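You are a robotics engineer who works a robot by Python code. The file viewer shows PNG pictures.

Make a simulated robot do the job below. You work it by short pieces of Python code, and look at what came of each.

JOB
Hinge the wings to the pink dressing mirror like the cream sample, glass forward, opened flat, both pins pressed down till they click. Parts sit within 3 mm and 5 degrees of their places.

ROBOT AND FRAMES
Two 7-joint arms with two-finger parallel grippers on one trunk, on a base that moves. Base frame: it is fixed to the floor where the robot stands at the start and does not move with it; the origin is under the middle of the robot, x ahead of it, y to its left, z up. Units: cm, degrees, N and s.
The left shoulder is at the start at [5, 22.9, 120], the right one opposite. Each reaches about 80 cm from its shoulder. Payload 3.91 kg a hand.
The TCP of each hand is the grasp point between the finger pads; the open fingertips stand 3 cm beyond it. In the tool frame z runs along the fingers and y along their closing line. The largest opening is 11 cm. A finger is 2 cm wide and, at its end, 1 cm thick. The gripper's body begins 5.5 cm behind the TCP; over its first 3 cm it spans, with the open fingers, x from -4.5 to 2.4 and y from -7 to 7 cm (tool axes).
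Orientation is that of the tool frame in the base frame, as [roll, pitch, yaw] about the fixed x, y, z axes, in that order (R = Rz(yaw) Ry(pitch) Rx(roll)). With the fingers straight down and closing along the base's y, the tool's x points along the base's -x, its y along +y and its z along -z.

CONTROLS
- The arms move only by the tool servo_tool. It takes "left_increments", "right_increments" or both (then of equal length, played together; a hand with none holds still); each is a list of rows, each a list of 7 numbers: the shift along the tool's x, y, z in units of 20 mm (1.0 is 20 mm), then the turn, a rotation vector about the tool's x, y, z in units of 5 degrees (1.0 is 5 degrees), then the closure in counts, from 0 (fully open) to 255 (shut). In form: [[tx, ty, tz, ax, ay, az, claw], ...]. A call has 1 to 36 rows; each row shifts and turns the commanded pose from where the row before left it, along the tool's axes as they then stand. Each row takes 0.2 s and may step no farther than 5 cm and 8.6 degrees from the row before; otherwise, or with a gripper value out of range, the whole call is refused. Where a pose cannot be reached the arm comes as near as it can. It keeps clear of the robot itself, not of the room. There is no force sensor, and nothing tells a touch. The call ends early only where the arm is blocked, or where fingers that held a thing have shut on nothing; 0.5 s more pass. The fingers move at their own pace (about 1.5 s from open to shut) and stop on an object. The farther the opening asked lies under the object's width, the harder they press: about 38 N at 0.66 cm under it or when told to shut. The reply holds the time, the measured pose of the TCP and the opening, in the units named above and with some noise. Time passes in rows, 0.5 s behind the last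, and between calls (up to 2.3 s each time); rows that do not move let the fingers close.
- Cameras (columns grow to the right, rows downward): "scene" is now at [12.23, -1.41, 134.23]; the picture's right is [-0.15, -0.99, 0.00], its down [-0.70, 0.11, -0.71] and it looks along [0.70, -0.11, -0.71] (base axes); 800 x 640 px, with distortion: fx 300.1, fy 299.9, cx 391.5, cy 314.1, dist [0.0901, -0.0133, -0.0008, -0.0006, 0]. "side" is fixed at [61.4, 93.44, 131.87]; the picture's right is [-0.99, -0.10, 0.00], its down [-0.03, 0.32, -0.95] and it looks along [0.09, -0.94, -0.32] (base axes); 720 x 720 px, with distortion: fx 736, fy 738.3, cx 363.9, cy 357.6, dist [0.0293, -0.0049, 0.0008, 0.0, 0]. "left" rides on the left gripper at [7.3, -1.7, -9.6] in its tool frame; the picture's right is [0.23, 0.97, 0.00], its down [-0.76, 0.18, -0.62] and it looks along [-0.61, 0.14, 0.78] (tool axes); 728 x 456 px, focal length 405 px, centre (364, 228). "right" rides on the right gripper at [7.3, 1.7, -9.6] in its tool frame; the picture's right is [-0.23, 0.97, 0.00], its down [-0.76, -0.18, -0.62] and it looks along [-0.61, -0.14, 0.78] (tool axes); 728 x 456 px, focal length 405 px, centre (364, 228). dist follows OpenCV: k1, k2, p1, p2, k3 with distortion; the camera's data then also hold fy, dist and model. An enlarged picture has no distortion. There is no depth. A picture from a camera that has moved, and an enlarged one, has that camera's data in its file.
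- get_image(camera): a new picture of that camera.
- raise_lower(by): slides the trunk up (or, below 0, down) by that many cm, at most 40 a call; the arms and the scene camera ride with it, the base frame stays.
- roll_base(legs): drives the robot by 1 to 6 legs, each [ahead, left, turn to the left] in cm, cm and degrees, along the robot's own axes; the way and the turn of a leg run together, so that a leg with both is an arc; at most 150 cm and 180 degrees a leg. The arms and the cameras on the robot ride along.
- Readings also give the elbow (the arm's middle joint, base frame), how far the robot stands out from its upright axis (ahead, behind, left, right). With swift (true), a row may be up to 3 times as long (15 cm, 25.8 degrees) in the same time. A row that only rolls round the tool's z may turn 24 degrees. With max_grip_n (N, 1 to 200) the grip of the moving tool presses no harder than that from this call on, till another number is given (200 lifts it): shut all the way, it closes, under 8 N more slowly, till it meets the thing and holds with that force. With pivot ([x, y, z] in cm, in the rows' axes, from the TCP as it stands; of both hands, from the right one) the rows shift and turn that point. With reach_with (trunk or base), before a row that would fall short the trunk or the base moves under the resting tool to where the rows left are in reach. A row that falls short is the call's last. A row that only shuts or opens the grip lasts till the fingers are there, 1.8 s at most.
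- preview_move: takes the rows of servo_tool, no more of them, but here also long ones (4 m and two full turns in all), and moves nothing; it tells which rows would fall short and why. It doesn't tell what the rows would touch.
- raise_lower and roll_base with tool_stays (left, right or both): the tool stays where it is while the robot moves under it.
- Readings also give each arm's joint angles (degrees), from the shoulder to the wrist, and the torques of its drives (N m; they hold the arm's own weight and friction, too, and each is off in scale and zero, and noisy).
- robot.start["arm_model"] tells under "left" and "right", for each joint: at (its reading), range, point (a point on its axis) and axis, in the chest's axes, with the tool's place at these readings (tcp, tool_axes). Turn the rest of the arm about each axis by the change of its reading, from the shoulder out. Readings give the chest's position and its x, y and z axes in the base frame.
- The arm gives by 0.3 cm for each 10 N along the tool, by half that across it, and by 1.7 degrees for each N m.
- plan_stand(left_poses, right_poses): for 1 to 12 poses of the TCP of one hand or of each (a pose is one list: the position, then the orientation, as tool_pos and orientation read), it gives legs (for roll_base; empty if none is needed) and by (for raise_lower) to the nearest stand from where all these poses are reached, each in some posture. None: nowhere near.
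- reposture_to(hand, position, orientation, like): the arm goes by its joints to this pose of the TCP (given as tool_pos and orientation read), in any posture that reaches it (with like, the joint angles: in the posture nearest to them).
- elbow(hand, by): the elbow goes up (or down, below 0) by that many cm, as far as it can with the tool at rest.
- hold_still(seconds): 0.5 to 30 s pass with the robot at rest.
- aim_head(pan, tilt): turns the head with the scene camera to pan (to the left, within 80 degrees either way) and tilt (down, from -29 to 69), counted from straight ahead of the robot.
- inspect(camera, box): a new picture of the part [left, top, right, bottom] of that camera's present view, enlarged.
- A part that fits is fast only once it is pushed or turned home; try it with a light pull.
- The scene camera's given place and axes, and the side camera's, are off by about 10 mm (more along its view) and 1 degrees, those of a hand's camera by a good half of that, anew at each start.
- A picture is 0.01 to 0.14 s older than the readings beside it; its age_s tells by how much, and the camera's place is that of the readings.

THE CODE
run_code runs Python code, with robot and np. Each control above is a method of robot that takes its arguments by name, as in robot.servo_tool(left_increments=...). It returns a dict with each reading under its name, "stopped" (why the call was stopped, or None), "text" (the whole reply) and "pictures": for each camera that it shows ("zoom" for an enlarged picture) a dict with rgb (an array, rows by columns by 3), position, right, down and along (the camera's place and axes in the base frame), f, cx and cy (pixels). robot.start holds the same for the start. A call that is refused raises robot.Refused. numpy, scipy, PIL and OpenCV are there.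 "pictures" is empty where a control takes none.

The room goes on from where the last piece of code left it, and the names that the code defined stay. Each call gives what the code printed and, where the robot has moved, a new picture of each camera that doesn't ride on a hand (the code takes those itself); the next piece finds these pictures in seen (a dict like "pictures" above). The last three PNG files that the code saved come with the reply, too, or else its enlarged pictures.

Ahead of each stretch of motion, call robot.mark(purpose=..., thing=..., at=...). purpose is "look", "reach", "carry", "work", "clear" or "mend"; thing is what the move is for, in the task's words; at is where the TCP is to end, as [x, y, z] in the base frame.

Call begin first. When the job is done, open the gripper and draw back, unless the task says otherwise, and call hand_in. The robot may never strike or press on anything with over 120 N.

Request:
begin()

```text
The code runs in /workdir/runs/start0.
time: 0.0
left_tool_pos: [38.71, 15.21, 111.06]
left_orientation: [-180.0, 0.2, -179.9]
left_gripper_width: 11.02
left_joint angles: [111.2, 43.8, -95.4, 115.2, -72.2, 92.0, -109.0]
left_joint torques: [11.52, -1.06, 5.71, -1.81, -0.14, -0.02, -0.06]
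left_elbow: [27.31, 42.76, 128.42]
right_tool_pos: [32.3, -13.86, 118.59]
right_orientation: [-180.0, 0.0, 179.9]
right_gripper_width: 11.0
right_joint angles: [98.9, 38.7, -62.9, 120.3, -65.8, 113.7, -91.6]
right_joint torques: [10.61, 0.64, 3.73, -2.79, 0.2, -0.07, 0.08]
right_elbow: [29.97, -40.92, 124.88]
trunk travel left (down, up): [-42.0, 8.3]
robot x, y, heading: [0.01, 0.36, -0.1]
stands out: [43.3, 29.5, 49.0, 47.8]
chest position: [0.04, 0.06, 119.89]
chest axes: [[1.0, 0.0, 0.0], [0.0, 1.0, 0.0], [0.0, 0.0, 1.0]]
head pan, tilt: [-8.6, 45.0]
at 0 s; pictures: scene, side
```

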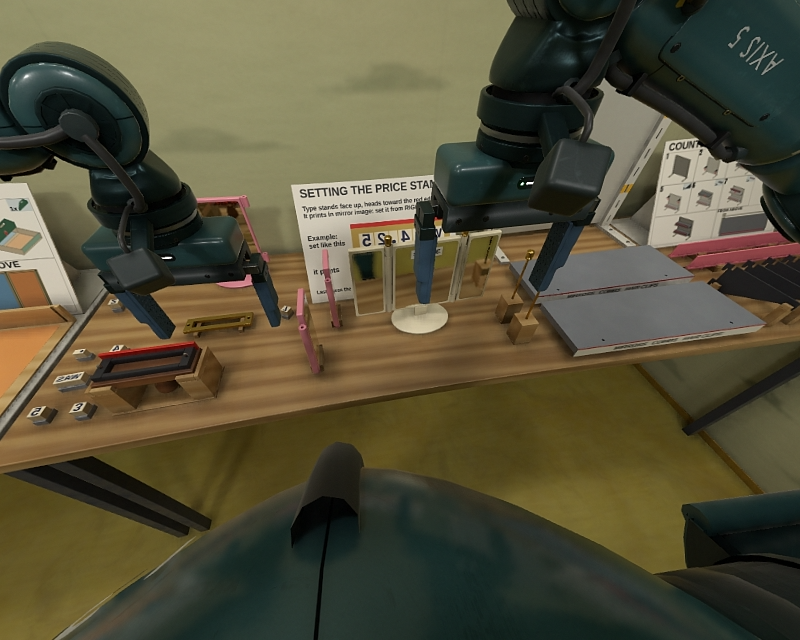

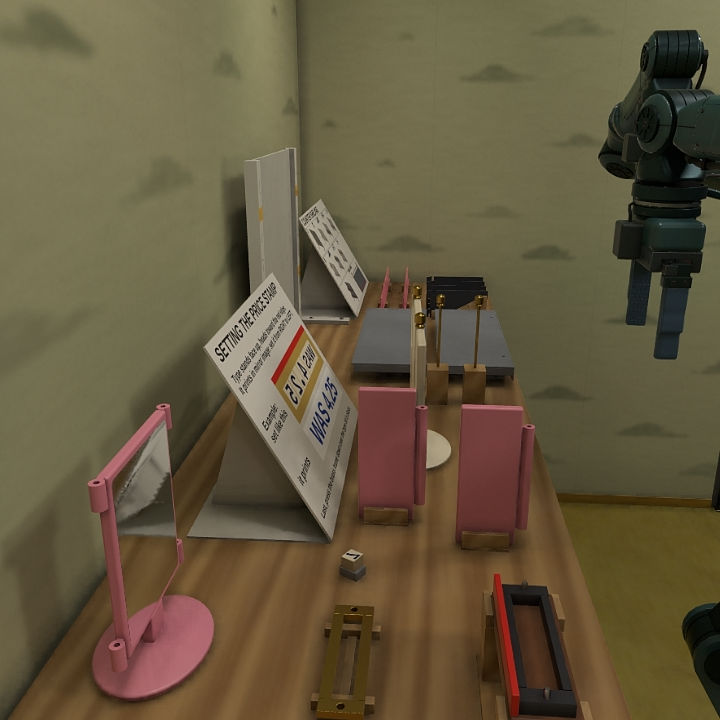

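```python
from PIL import Image
import cv2
print(robot.start.keys())
print(robot.start['arm_model'])
def save(p,name):
    Image.fromarray(np.asarray(p['rgb']).astype('uint8')).save(name)
def insp(cam,box,name):
    r=robot.inspect(camera=cam,box=box)
    p=r['pictures']['zoom']; save(p,name); return p
z1=insp('side',[60,380,300,720],'a.png')
z2=insp('side',[340,360,560,580],'b.png')
z3=insp('scene',[330,200,550,376],'c.png')
print({k:v for k,v in z1.items() if k!='rgb'}, z1['rgb'].shape)
print({k:v for k,v in robot.start['pictures']['scene'].items() if k!='rgb'})
```

```text
dict_keys(['stopped', 'text', 'time', 'left_tool_pos', 'left_orientation', 'left_gripper_width', 'left_joint angles', 'left_joint torques', 'left_elbow', 'right_tool_pos', 'right_orientation', 'right_gripper_width', 'right_joint angles', 'right_joint torques', 'right_elbow', 'trunk travel left (down, up)', 'robot x, y, heading', 'stands out', 'chest position', 'chest axes', 'head pan, tilt', 'pictures', 'arm_model'])
{'left': {'at': [111.25, 43.82, -95.36, 115.17, -72.23, 92.03, -108.96], 'range': [[-66.0, 170.0], [-23.0, 147.0], [-147.0, 147.0], [2.0, 144.0], [-164.0, 164.0], [-115.0, 115.0], [-172.0, 172.0]], 'point': [[5.0, 16.46, 0.0], [5.0, 22.9, 0.0], [11.25, 29.34, 2.43], [27.2, 42.93, 8.43], [32.12, 34.5, 9.39], [38.78, 15.23, 10.12], [38.78, 15.23, 4.62]], 'axis': [[0.0, -1.0, 0.0], [-0.3624, 0.0, 0.932], [-0.6725, -0.6924, -0.2615], [0.3005, 0.0674, -0.9514], [-0.3262, 0.9446, -0.036], [0.9452, 0.3264, 0.0009], [-0.0011, 0.0004, 1.0]], 'slides': [False, False, False, False, False, False, False], 'tcp': [38.8, 15.22, -8.88], 'tool_axes': [[-1.0, -0.0015, -0.0011], [-0.0015, 1.0, -0.0004], [0.0011, -0.0004, -1.0]]}, 'right': {'at': [98.94, 38.73, -62.86, 120.3, -65.76, 113.74, -91.55], 'range':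 [[-66.0, 170.0], [-23.0, 147.0], [-147.0, 147.0], [2.0, 144.0], [-164.0, 164.0], [-115.0, 115.0], [-172.0, 172.0]], 'point': [[5.0, -16.46, 0.0], [5.0, -22.9, 0.0], [12.17, -28.72, 1.13], [29.85, -40.91, 4.83], [31.9, -32.5, 9.45], [32.41, -13.83, 17.66], [32.41, -13.83, 12.16]], 'axis': [[0.0, -1.0, 0.0], [0.1554, 0.0, -0.9878], [0.7706, -0.6256, 0.1213], [-0.4202, -0.3558, 0.8347], [0.0249, 0.9151, 0.4026], [-0.9996, 0.0271, 0.0001], [-0.0001, 0.0, -1.0]], 'slides': [False, False, False, False, False, False, False], 'tcp': [32.41, -13.83, -1.34], 'tool_axes': [[-1.0, 0.0, 0.0001], [0.0, 1.0, 0.0], [-0.0001, 0.0, -1.0]]}}
{'position': array([ 61.4 ,  93.44, 131.87]), 'right': array([-0.995 , -0.1003,  0.    ]), 'down': array([-0.0324,  0.3219, -0.9462]), 'along': array([ 0.0949, -0.9415, -0.3235]), 'f': 1575.7, 'cx': 751.5, 'cy': -47.4, 'age_s': 0.095} (720, 720, 3)
{'position': array([ 12.23,  -1.41, 134.23]), 'right': array([-0.1492, -0.9888,  0.    ]), 'down': array([-0.6989,  0.1054, -0.7074]), 'along': array([ 0.6995, -0.1055, -0.7068]), 'f': 300.1, 'cx': 391.5, 'cy': 314.1, 'fy': 299.9, 'dist': array([ 0.0901, -0.0133, -0.0008, -0.0006,  0.    ]), 'model': 'radial', 'age_s': 0.036}
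at 0 s; pictures: a.png, b.png, c.png
```

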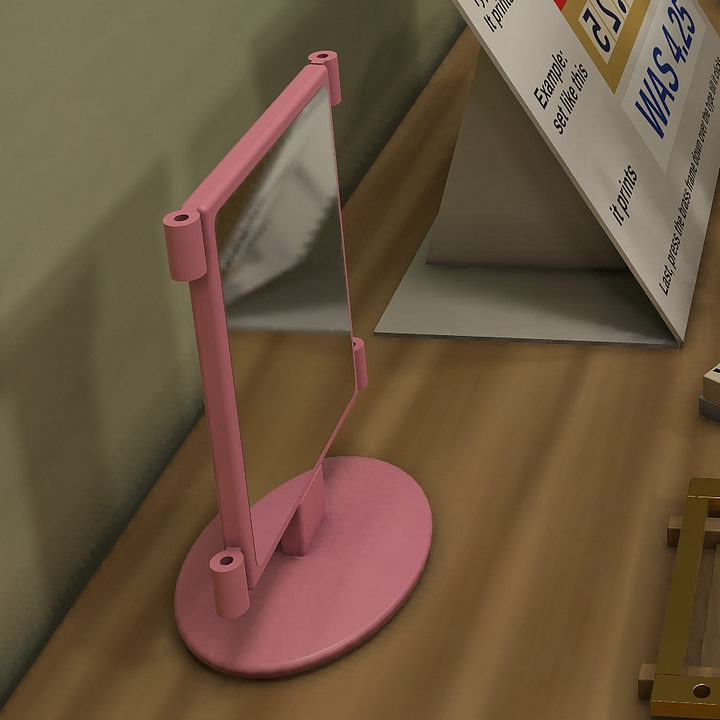

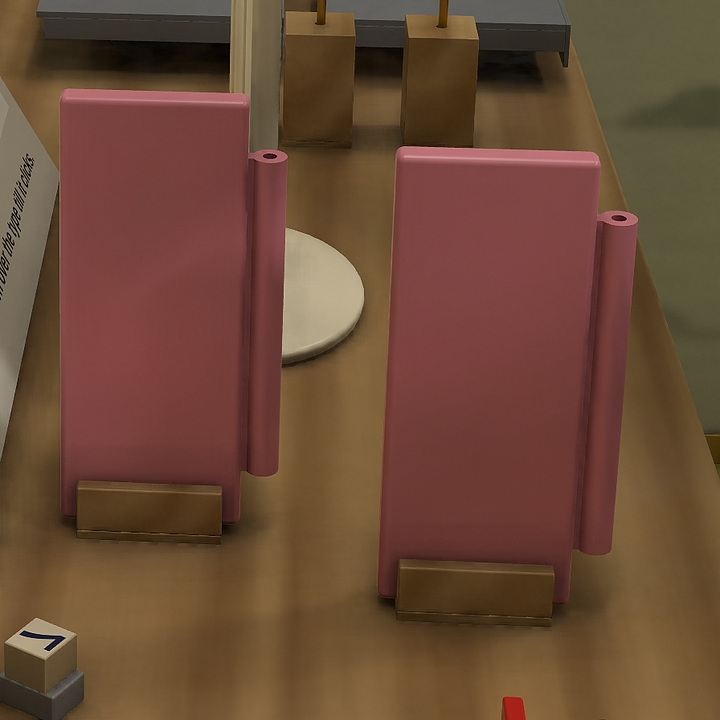

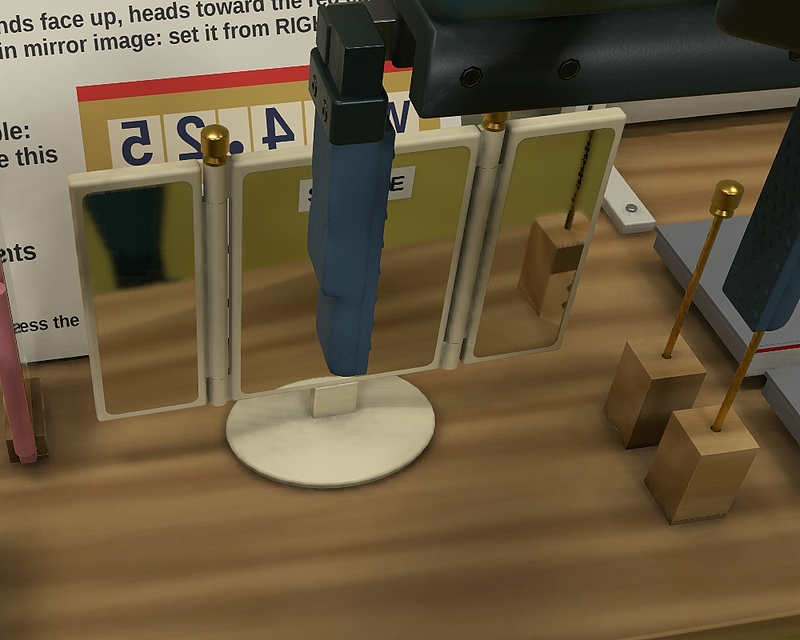

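```python
S0=robot.start['pictures']['scene']; D0=robot.start['pictures']['side']
z4=insp('scene',[270,240,410,390],'a.png')
L0=robot.get_image(camera='left')['pictures']['left']; save(L0,'b.png')
R0=robot.get_image(camera='right')['pictures']['right']; save(R0,'c.png')
print({k:v for k,v in L0.items() if k!='rgb'})
print({k:v for k,v in R0.items() if k!='rgb'})
```

```text
{'position': array([ 31.57,  13.42, 120.77]), 'right': array([-2.277e-01,  9.737e-01, -9.000e-04]), 'down': array([0.7615, 0.1787, 0.6231]), 'along': array([ 0.6069,  0.1411, -0.7821]), 'f': 404.9, 'cx': 364.0, 'cy': 228.0, 'age_s': 0.021}
{'position': array([ 25.21, -12.18, 128.24]), 'right': array([ 2.267e-01,  9.740e-01, -1.000e-04]), 'down': array([ 0.7613, -0.1772,  0.6238]), 'along': array([ 0.6075, -0.1415, -0.7816]), 'f': 404.9, 'cx': 364.0, 'cy': 228.0, 'age_s': 0.021}
at 0 s; pictures: a.png, b.png, c.png
```

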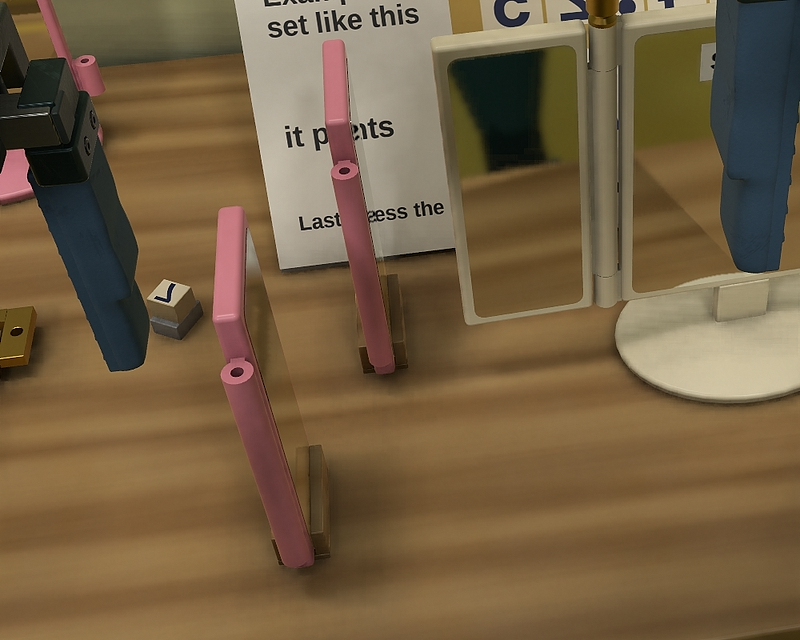

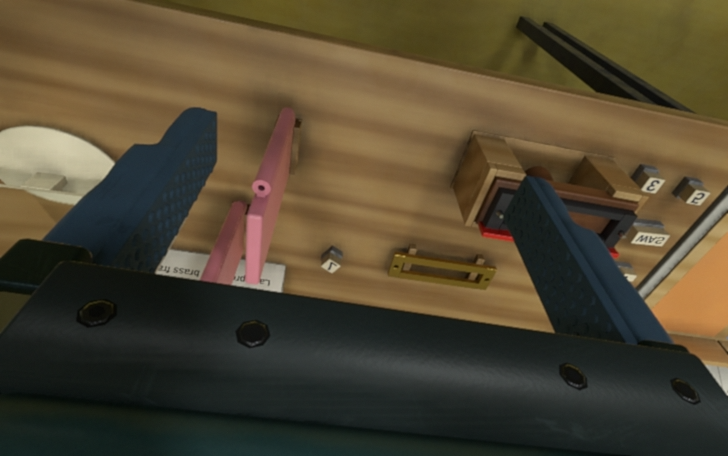

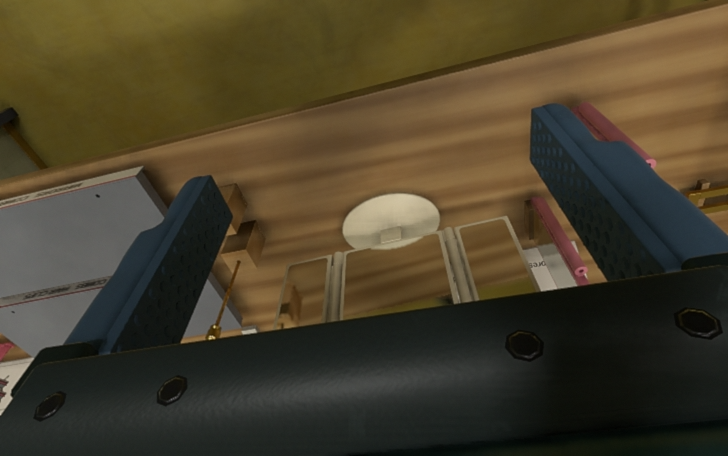

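```python
from scipy.spatial.transform import Rotation as Rot
from scipy.optimize import least_squares
np.set_printoptions(precision=2,suppress=True,linewidth=160)
def cray(p,uv):
    u,v=uv
    if 'dist' in p:
        K=np.array([[p['f'],0,p['cx']],[0,p['fy'],p['cy']],[0,0,1.]])
        x,y=cv2.undistortPoints(np.array([[[u,v]]],float),K,np.array(p['dist'],float))[0,0]
    else:
        x=(u-p['cx'])/p['f']; y=(v-p['cy'])/p['f']
    return np.array([x,y,1.])
def camR(p):
    M=np.array([p['right'],p['down'],p['along']],float).T
    U,_,Vt=np.linalg.svd(M); return U@Vt
def ray(p,uv):
    d=camR(p)@cray(p,uv); return np.array(p['position'],float),d/np.linalg.norm(d)
def tri(*obs):
    A=np.zeros((3,3));b=np.zeros(3);rs=[ray(p,uv) for p,uv in obs]
    for o,d in rs:
        M=np.eye(3)-np.outer(d,d);A+=M;b+=M@o
    X=np.linalg.solve(A,b)
    return X,np.array([np.linalg.norm(np.cross(X-o,d)) for o,d in rs])
def atz(p,uv,z):
    o,d=ray(p,uv); return o+d*(z-o[2])/d[2]
def proj(p,X):
    c=camR(p).T@(np.array(X,float)-p['position'])
    if 'dist' in p:
        K=np.array([[p['f'],0,p['cx']],[0,p['fy'],p['cy']],[0,0,1.]])
        return cv2.projectPoints(c.reshape(1,1,3),np.zeros(3),np.zeros(3),K,np.array(p['dist'],float))[0][0,0]
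    return np.array([p['cx']+p['f']*c[0]/c[2],p['cy']+p['f']*c[1]/c[2]])
print(tri((z2,(619,217)),(z4,(237,372)),(L0,(261,187))))
print(tri((z2,(269,156)),(z4,(344,170)),(R0,(581,271))))
print(tri((z1,(355,343)),(z4,(85,61))))
print(tri((z2,(42,636)),(z4,(168,292)),(L0,(331,265))))
z5=insp('side',[390,270,510,410],'a.png')
z6=insp('scene',[170,180,300,310],'b.png')
z7=insp('scene',[470,235,600,365],'c.png')
```

```text
(array([49.79,  9.18, 94.87]), array([0.21, 0.58, 0.44]))
(array([62.84,  4.52, 94.94]), array([0.18, 0.21, 0.12]))
(array([89.87, 23.04, 85.1 ]), array([0.2, 0.2]))
(array([70.53, 17.31, 80.67]), array([0.13, 0.7 , 0.6 ]))
at 0 s; pictures: a.png, b.png, c.png
```

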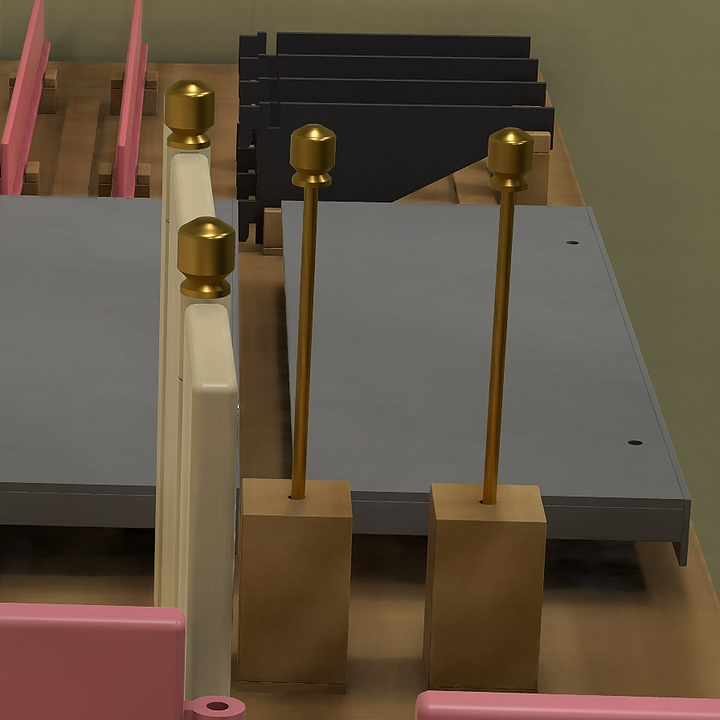

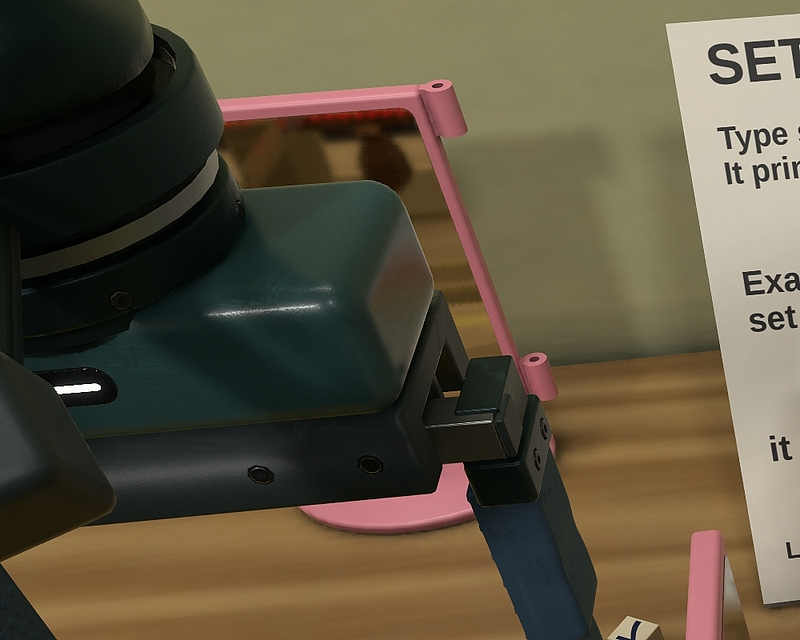

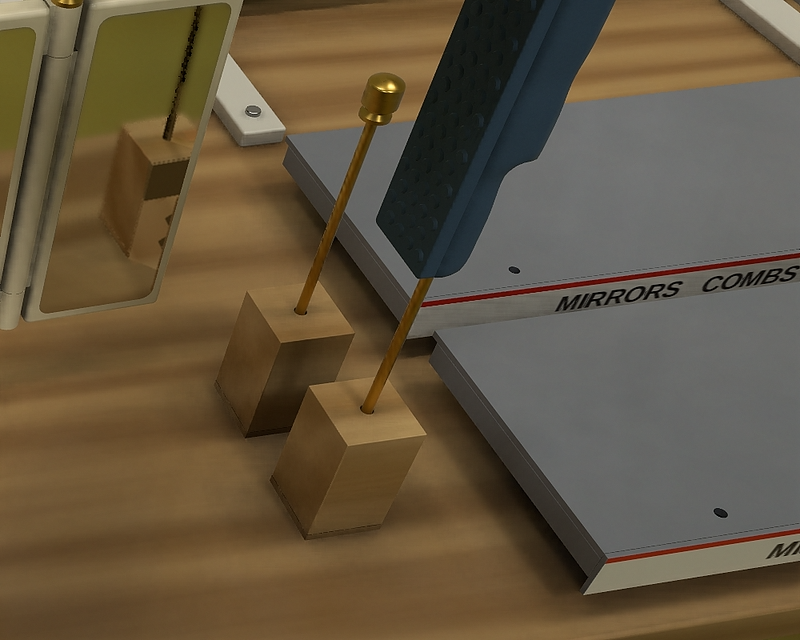

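```python
z8=insp('side',[600,230,720,370],'a.png')
z9=insp('side',[290,520,600,720],'b.png')
z10=insp('scene',[70,270,310,430],'c.png')
print(tri((z1,(322,56)),(z6,(437,85))))
print(tri((z1,(355,343)),(z6,(534,359))))
print(tri((z5,(314,152)),(z7,(383,92))))
print(tri((z5,(297,497)),(z7,(300,312))))
print(tri((z5,(488,502)),(z7,(367,410))))
```

```text
(array([ 90.03,  23.11, 101.41]), array([0.09, 0.09]))
(array([89.87, 23.07, 85.13]), array([0.21, 0.21]))
(array([ 60.54, -37.42,  98.61]), array([0.12, 0.12]))
(array([ 60.81, -37.64,  85.73]), array([0.25, 0.25]))
(array([ 53.97, -37.71,  85.81]), array([0.31, 0.31]))
at 0 s; pictures: a.png, b.png, c.png
```

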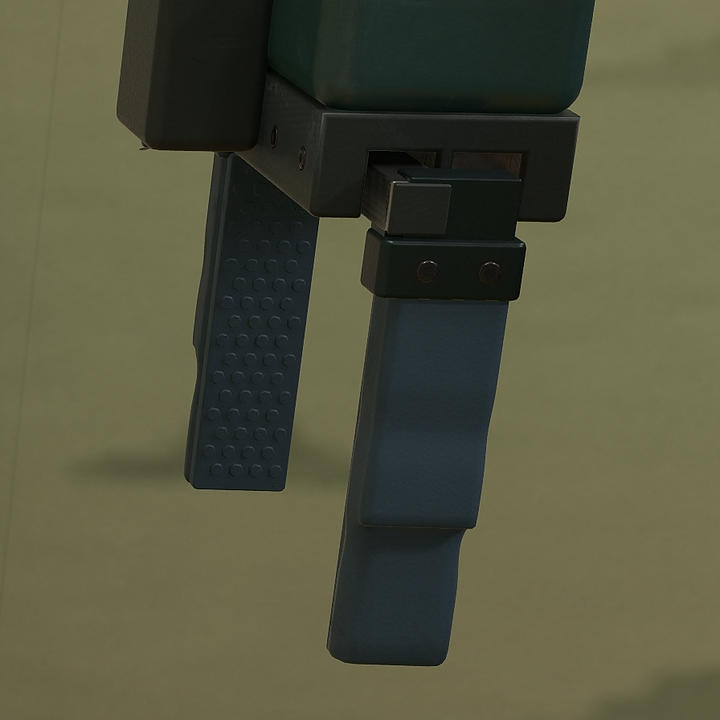

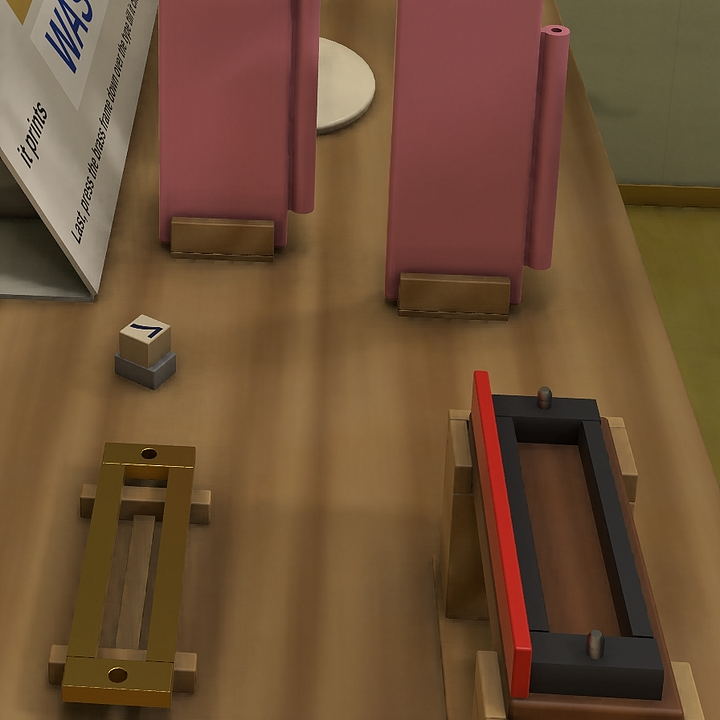

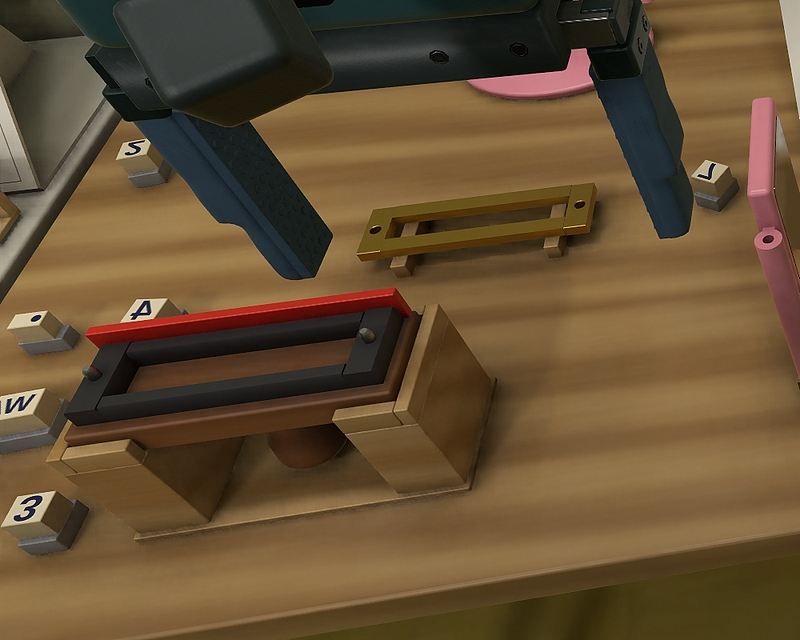

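```python
rs=[robot.get_image(camera='left') for i in range(8)]
print(rs[0]['text'])
for r in rs: print(r.get('left_tool_pos'),r.get('left_orientation'),r['pictures']['left']['position'],r['pictures']['left']['along']*100,r.get('left_joint angles'))
rs=[robot.get_image(camera='scene') for i in range(4)]
for r in rs: print(r['pictures']['scene']['position'],r['pictures']['scene']['along']*100)
import inspect as _i
print([m for m in dir(robot) if not m.startswith('_')])
```

```text
taken
None None [ 31.57  13.42 120.77] [ 60.69  14.11 -78.21] None
None None [ 31.57  13.42 120.77] [ 60.69  14.11 -78.21] None
None None [ 31.57  13.42 120.77] [ 60.69  14.11 -78.21] None
None None [ 31.57  13.42 120.77] [ 60.69  14.11 -78.21] None
None None [ 31.57  13.42 120.77] [ 60.69  14.11 -78.21] None
None None [ 31.57  13.42 120.77] [ 60.69  14.11 -78.21] None
None None [ 31.57  13.42 120.77] [ 60.69  14.11 -78.21] None
None None [ 31.57  13.42 120.77] [ 60.69  14.11 -78.21] None
[ 12.23  -1.41 134.23] [ 69.95 -10.55 -70.68]
[ 12.23  -1.41 134.23] [ 69.95 -10.55 -70.68]
[ 12.23  -1.41 134.23] [ 69.95 -10.55 -70.68]
[ 12.23  -1.41 134.23] [ 69.95 -10.55 -70.68]
['Refused', 'start']
at 0 s; pictures: none, as the robot has not moved
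```

```python
zl1=insp('left',[150,90,350,290],'a.png')
zl2=insp('left',[370,120,720,320],'b.png')
zr1=insp('right',[490,90,728,300],'c.png')
print(zl1['rgb'].shape,zl1['f'])
```

```text
(456, 728, 3) 923.1
at 0 s; pictures: a.png, b.png, c.png
```

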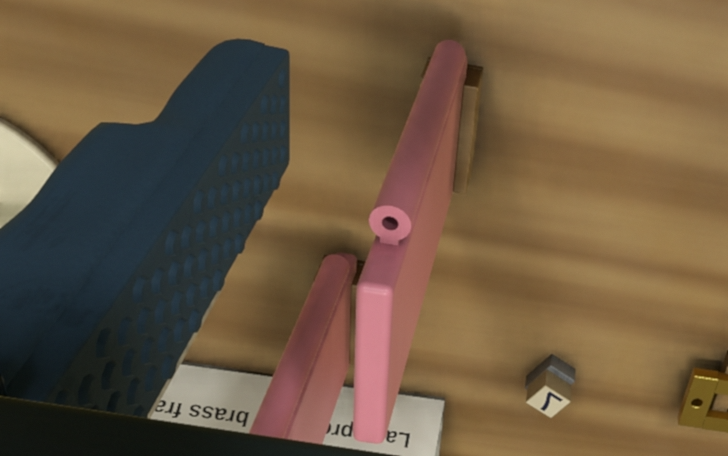

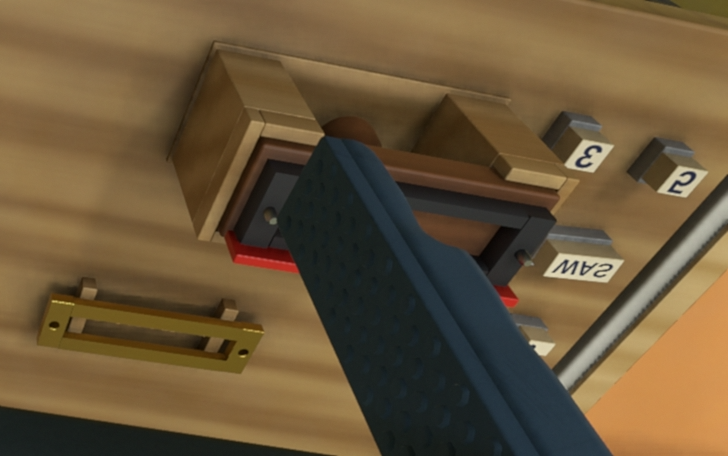

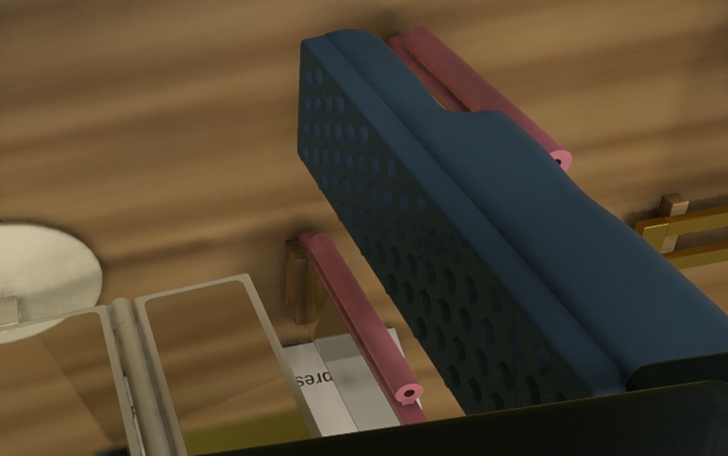

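```python
zr2=insp('right',[20,150,300,350],'a.png')
z11=insp('scene',[380,240,480,330],'b.png')
z12=insp('side',[180,250,540,560],'c.png')
```

```text
at 0 s; pictures: a.png, b.png, c.png
```

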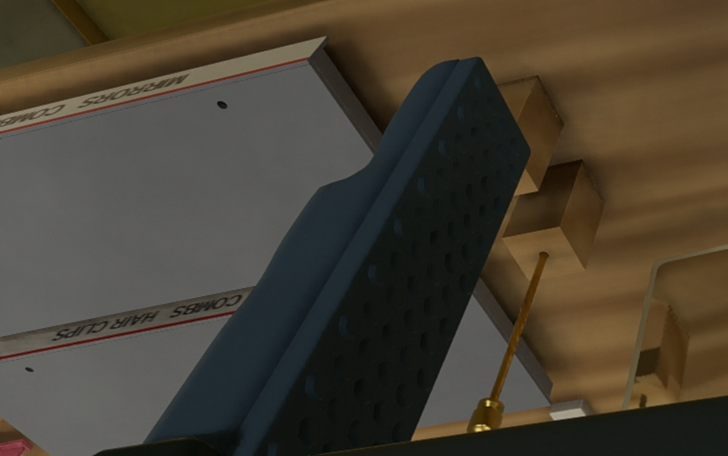

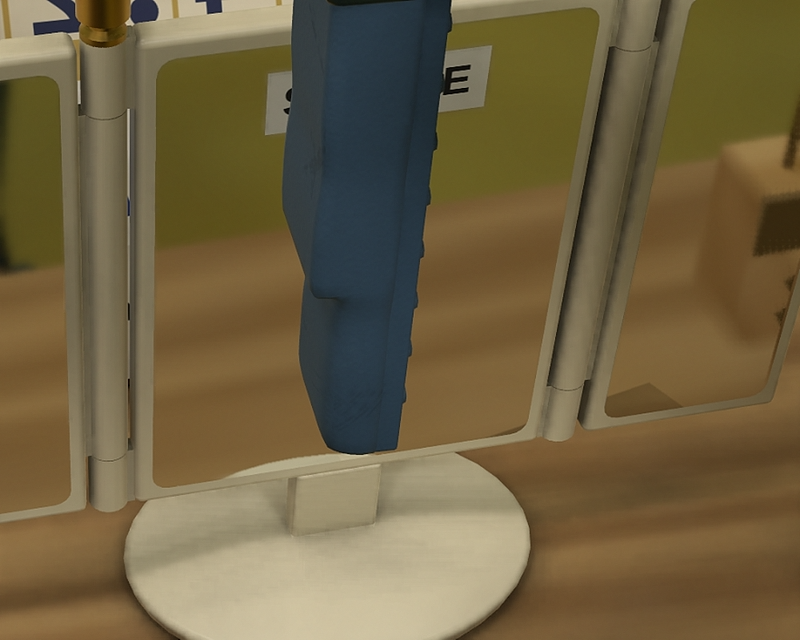

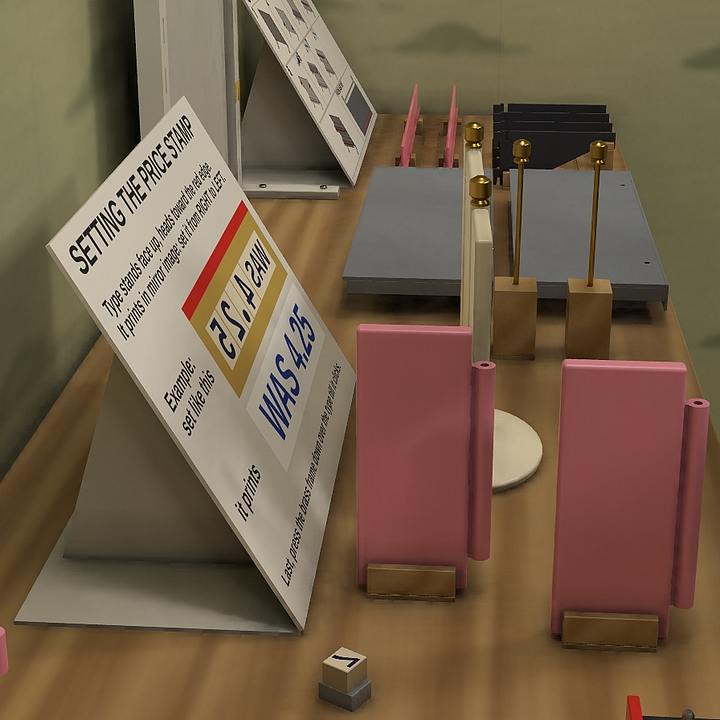

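```python
def T_of(pos,rpy):
    T=np.eye(4);T[:3,:3]=Rot.from_euler('xyz',rpy,degrees=True).as_matrix();T[:3,3]=pos;return T
def mkT(R,p):
    T=np.eye(4);T[:3,:3]=R;T[:3,3]=p;return T
inv=np.linalg.inv
def camT(p): return mkT(camR(p),p['position'])
def toolT(r,h): return T_of(r[h+'_tool_pos'],r[h+'_orientation'])
TL0=mkT(np.array(robot.start['arm_model']['left']['tool_axes']).T,[38.8,15.2,111.11]); TR0=mkT(np.diag([-1.,1,-1]),[32.4,-13.85,118.63])
print(inv(TL0)@camT(L0)); print(inv(TR0)@camT(R0))
for p in [z1,z2,z5,z8,z9,z12,D0]: p['cam']='side'
for p in [z3,z4,z6,z7,z10,z11,S0]: p['cam']='scene'
for p in [L0,zl1,zl2]: p['cam']='left'
for p in [R0,zr1,zr2]: p['cam']='right'
OBS={'wN':[(z2,(619,217)),(z4,(237,372)),(zl1,(390,223)),(zr1,(559,161))],
'wF':[(z2,(269,156)),(z4,(344,170)),(zr1,(409,393))],
'bA':[(z9,(149,453)),(z10,(580,204)),(zl2,(54,325)),(zl1,(696,402))],
'bB':[(z9,(117,675)),(z10,(375,230)),(zl2,(243,352))],
'sA':[(z9,(544,388)),(z10,(364,331)),(zl2,(269,217))],
'sB':[(z9,(596,631)),(z10,(86,371)),(zl2,(530,263))],
'kRt':[(z1,(322,56)),(z6,(437,85))],
'kRb':[(z1,(354,343)),(z6,(534,359))],
'kLt':[(z1,(181,217))],'kLb':[(z1,(226,560))],
'pF':[(z5,(297,497)),(z7,(300,312)),(zr2,(544,255))],
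'pN':[(z5,(488,502)),(z7,(367,410))],
'sh':[(z5,(635,442)),(z7,(720,513)),(zr2,(222,104))],
'sgb':[(z1,(685,344)),(z4,(281,269)),(zl1,(444,400))],
'sgt':[(z12,(50,245)),(z6,(667,24))]}
# fingertip corners: (tool T, half opening, sx, sy, obs)
FING=[(TL0,5.5,1,-1,[(zl1,(289,51)),(z8,(284,490)),(z4,(110,371))]),
(TL0,5.5,-1,-1,[(zl1,(289,163)),(z8,(195,488))]),
(TL0,5.5,1,1,[(zl2,(326,137)),(z10,(315,277))]),
(TL0,5.5,-1,1,[(zl2,(277,224)),(z10,(332,236))]),
(TR0,5.5,1,1,[(zr1,(301,41)),(z11,(397,449))]),
(TR0,5.5,-1,1,[(zr1,(298,152))]),
(TR0,5.5,1,-1,[(zr2,(481,57)),(z7,(420,279))]),
(TR0,5.5,-1,-1,[(zr2,(531,152)),(z7,(376,222))])]
CAMS=['side','scene','left','right']
COR={c:np.zeros(6) for c in CAMS}
def corT(c): return mkT(Rot.from_rotvec(np.radians(c[3:])).as_matrix(),c[:3])
def fix(p,cor=None):
    T=camT(p)@corT((cor or COR)[p['cam']]); q=dict(p)
    q['position']=T[:3,3];q['right'],q['down'],q['along']=T[:3,0],T[:3,1],T[:3,2];return q
PT={}
def cons(P):
    r=[]
    r+=list((P['kRt']-P['kRb'])[:2]/0.02)+list((P['kLt']-P['kLb'])[:2]/0.02)
    r+=[(P['kRt']-P['kLt'])[2]/0.02,(P['kRb']-P['kLb'])[2]/0.02,(P['wN']-P['wF'])[2]/0.03,(P['bA']-P['bB'])[2]/0.03,(P['sA']-P['sB'])[2]/0.05,(P['pF']-P['pN'])[2]/0.03]
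    return r
def BA(verbose=True):
    names=list(OBS)
    for n in names:
        if n not in PT: PT[n]=tri(*OBS[n])[0] if len(OBS[n])>1 else atz(*OBS[n][0],101.4 if n[-1]=='t' else 85.1)
    x0=np.concatenate([COR[c] for c in CAMS]+[[1.,0,3.]]+[PT[n] for n in names]); nc=6*len(CAMS)
    pre={n:[(p['cam'],camT(p),cray(p,uv)[:2],p['f']) for p,uv in OBS[n]] for n in names}
    pf=[[(p['cam'],camT(p),cray(p,uv)[:2],p['f']) for p,uv in F[4]] for F in FING]
    def res(x,show=False):
        cor={c:corT(x[6*i:6*i+6]) for i,c in enumerate(CAMS)}; fw,fo,fz=x[nc:nc+3]
        P={n:x[nc+3+3*i:nc+6+3*i] for i,n in enumerate(names)}; r=[]
        def e(o,X):
            T=o[1]@cor[o[0]]; c=T[:3,:3].T@(X-T[:3,3]); return (c[:2]/c[2]-o[2])*c[2], np.hypot(1.5*c[2]/o[3],0.03)
        for n in names:
            for o in pre[n]:
                d,s=e(o,P[n]); r+=list(d/s)
                if show and np.abs(d/s).max()>1.5: print(n,o[0],d)
        for F,os in zip(FING,pf):
            X=(F[0]@[F[2]*fw,F[3]*(F[1]+fo),fz,1])[:3]
            for o in os:
                d,s=e(o,X); s=s if o[0] in('left','right') else np.hypot(s,0.06); r+=list(d/s)
                if show and np.abs(d/s).max()>1.5: print('F',F[2:4],o[0],d)
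        for i,c in enumerate(CAMS):
            k=0.55 if c in('left','right') else 1
            r+=list(x[6*i:6*i+6]/(k*np.array([.6,.6,1.,.6,.6,.6])))
        r+=[(fw-1)/.07,fo/.1,(fz-3)/.15]+cons(P)
        return np.array(r)
    s=least_squares(res,x0,loss='soft_l1'); x=s.x; res(x,verbose)
    for i,c in enumerate(CAMS): COR[c]=x[6*i:6*i+6]
    for i,n in enumerate(names): PT[n]=x[nc+3+3*i:nc+6+3*i]
    if verbose:
        print('cost',s.cost,len(s.fun)-len(x),'finger',x[nc:nc+3])
        for c in CAMS: print(c,COR[c])
        for n in names: print(n,PT[n])
BA()
```

```text
[[ 0.23 -0.76 -0.61  7.22]
 [ 0.97  0.18  0.14 -1.77]
 [ 0.   -0.62  0.78 -9.67]
 [ 0.    0.    0.    1.  ]]
[[-0.23 -0.76 -0.61  7.19]
 [ 0.97 -0.18 -0.14  1.67]
 [ 0.   -0.62  0.78 -9.61]
 [ 0.    0.    0.    1.  ]]
sA left [0.11 0.12]
cost 14.167784197996742 75 finger [0.96 0.05 3.02]
side [ 0.3  -0.04 -0.21  0.01 -0.35  0.05]
scene [ 0.02 -0.2  -2.53 -0.53  0.18  0.14]
left [-0.22 -0.01 -0.17 -0.26 -0.14  0.17]
right [-0.14 -0.05  0.17 -0.27  0.02 -0.2 ]
wN [49.83  9.32 94.86]
wF [63.04  4.6  94.86]
bA [69.48 26.44 79.84]
bB [69.12 40.08 79.83]
sA [52.24 31.89 88.63]
sB [51.82 45.57 88.65]
kRt [ 90.03  23.63 101.78]
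kRb [90.02 23.63 85.22]
kLt [ 89.69  40.39 101.78]
kLb [89.69 40.39 85.22]
pF [ 61.23 -39.53  84.87]
pN [ 54.21 -39.71  84.87]
sh [ 47.62 -54.96  82.25]
sgb [74.19 11.15 78.36]
sgt [ 89.15  11.56 104.45]
at 0 s; pictures: none, as the robot has not moved
```

```python
def insp(cam,box,name=None):
    r=robot.inspect(camera=cam,box=[int(round(b)) for b in box])
    p=r['pictures']['zoom']; p['cam']=cam
    if name: save(p,name)
    return p
def img(cam,name=None):
    p=robot.get_image(camera=cam)['pictures'][cam]; p['cam']=cam
    if name: save(p,name)
    return p
def zoomat(cam,X,k=6,name=None,full=None):
    full=full or img(cam); H,W=full['rgb'].shape[:2]
    u,v=proj(fix(full),X); w,h=W/k,H/k
    u=np.clip(u,w/2,W-w/2); v=np.clip(v,h/2,H-h/2)
    return insp(cam,[u-w/2,v-h/2,u+w/2,v+h/2],name)
def circ(c,r,ax=(0,0,1),n=40):
    ax=np.array(ax,float); a=np.cross(ax,[1,0.1,0.13]);a/=np.linalg.norm(a);b=np.cross(ax,a)
    return [np.array(c)+r*(np.cos(t)*a+np.sin(t)*b) for t in np.linspace(0,2*np.pi,n)]
def overlay(p,polys,name=None,col=(0,255,0),dots=False):
    q=fix(p); im=np.ascontiguousarray(np.asarray(p['rgb']).astype('uint8')).copy()
    for pl in polys:
        uv=np.array([proj(q,X) for X in pl])
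        if dots or len(pl)==1:
            for u in uv: cv2.circle(im,tuple(int(a) for a in np.round(u*16)),16,col,-1,cv2.LINE_AA,4)
        else: cv2.polylines(im,[np.round(uv*16).astype(np.int32)],False,col,1,cv2.LINE_AA,4)
    if name: Image.fromarray(im).save(name)
    return im
Z=np.array([0,0,1.])
k1=zoomat('side',PT['kLt']-Z); k2=zoomat('side',PT['kLb']-Z); k3=zoomat('side',PT['wN']+[3,0,0]); k4=zoomat('side',PT['wN']+[3,0,-14])
i1=overlay(k1,[circ(PT['kLt'],.7),circ(PT['kLt'],.27),circ(PT['kLt']-2.4*Z,.7)])
i2=overlay(k2,[circ(PT['kLb'],.7),circ(PT['kLb'],.27),circ(PT['kLb']-2.4*Z,.7)])
Image.fromarray(np.hstack([i1,i2])).save('a.png')
w=PT['wN']; rect=[w+[1,.5,2.5],w+[8.5,.5,2.5],w+[8.5,.5,-16.5],w+[1,.5,-16.5],w+[1,.5,2.5]]
i1=overlay(k3,[circ(PT['wN'],.7),circ(PT['wN'],.27),rect])
i2=overlay(k4,[circ(PT['wN']-14*Z,.7),rect])
Image.fromarray(np.hstack([i1,i2])).save('b.png')
```

```text
at 0 s; pictures: a.png, b.png
```

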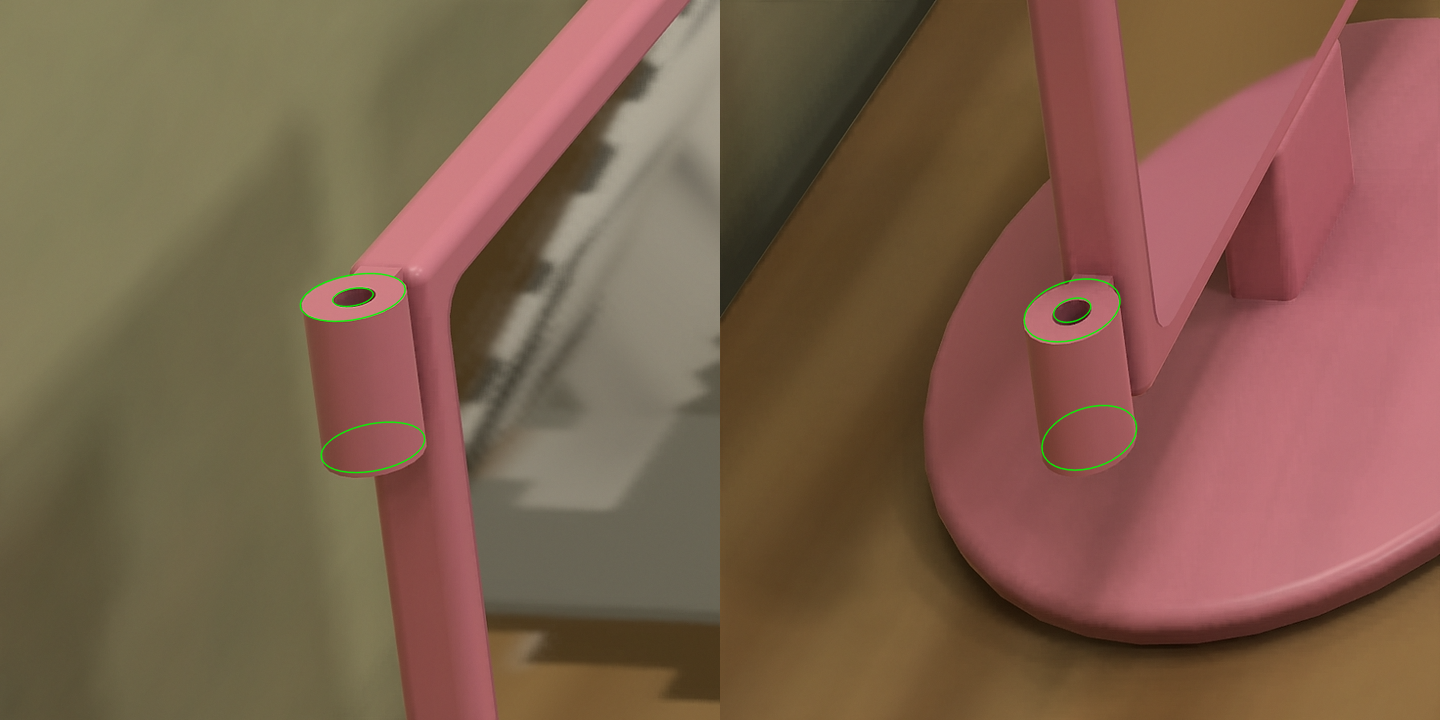

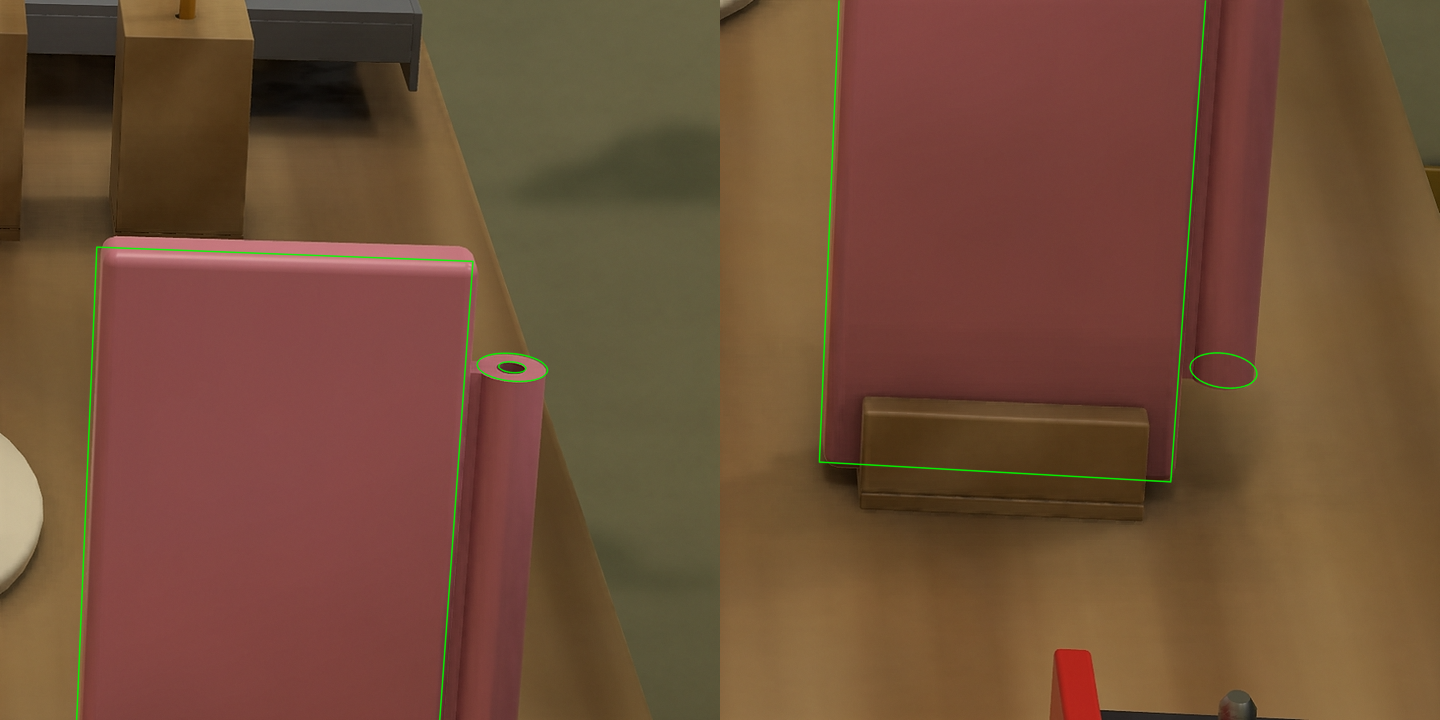

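```python
S=fix(S0);D=fix(D0)
for uv in [(0,468),(200,428),(400,392),(600,360),(790,335)]: print('edge',atz(S,uv,78.2))
for uv in [(185,535),(207,530),(688,433)]: print('leg',atz(S,uv,0))
print('legL',atz(fix(L0),(522,18),0),atz(fix(L0),(546,22),0))
print('edgeL',atz(fix(L0),(160,4),78.2),atz(fix(L0),(700,117),78.2))
print('sample',tri((fix(z5),(211,386)),(fix(z4),(433,45))), tri((fix(z5),(207,222)),(fix(z3),(215,130))), atz(fix(z3),(624,111),101.8))
for uv in [(175,610),(250,677),(433,520),(350,457),(320,668),(400,472)]: print('mirror base',atz(fix(z1),uv,78.8))
print('table back',atz(D,(15,715),78.2),atz(D,(165,490),78.2))
print('knobs',tri((fix(z5),(314,152)),(fix(z7),(383,92))))
a=insp('side',[560,540,720,720],'a.png')
b=insp('scene',[0,380,400,640],'b.png')
c=insp('side',[520,10,720,370],'c.png')
```

```text
edge [41.04 60.35 78.2 ]
edge [42.23 30.9  78.2 ]
edge [43.39 -8.15 78.2 ]
edge [ 45.09 -54.64  78.2 ]
edge [  45.98 -100.07   78.2 ]
leg [45.28 67.38  0.  ]
leg [45.3  60.35  0.  ]
leg [  51.35 -138.05    0.  ]
legL [45.69 60.14  0.  ] [45.14 66.95  0.  ]
edgeL [43.03 -3.83 78.2 ] [41.23 53.57 78.2 ]
sample (array([ 63.45,  -0.55, 101.58]), array([0.07, 0.07])) (array([ 63.89,  -8.77, 103.74]), array([0.05, 0.05])) [ 65.37 -33.66 101.8 ]
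mirror base [94.58 36.65 78.8 ]
mirror base [89.38 40.29 78.8 ]
mirror base [84.38 29.19 78.8 ]
mirror base [90.36 24.66 78.8 ]
mirror base [86.47 39.46 78.8 ]
mirror base [87.27 25.63 78.8 ]
table back [99.4  42.34 78.2 ] [100.82   0.09  78.2 ]
knobs (array([ 61.04, -39.32,  98.15]), array([0.09, 0.09]))
at 0 s; pictures: a.png, b.png, c.png
```

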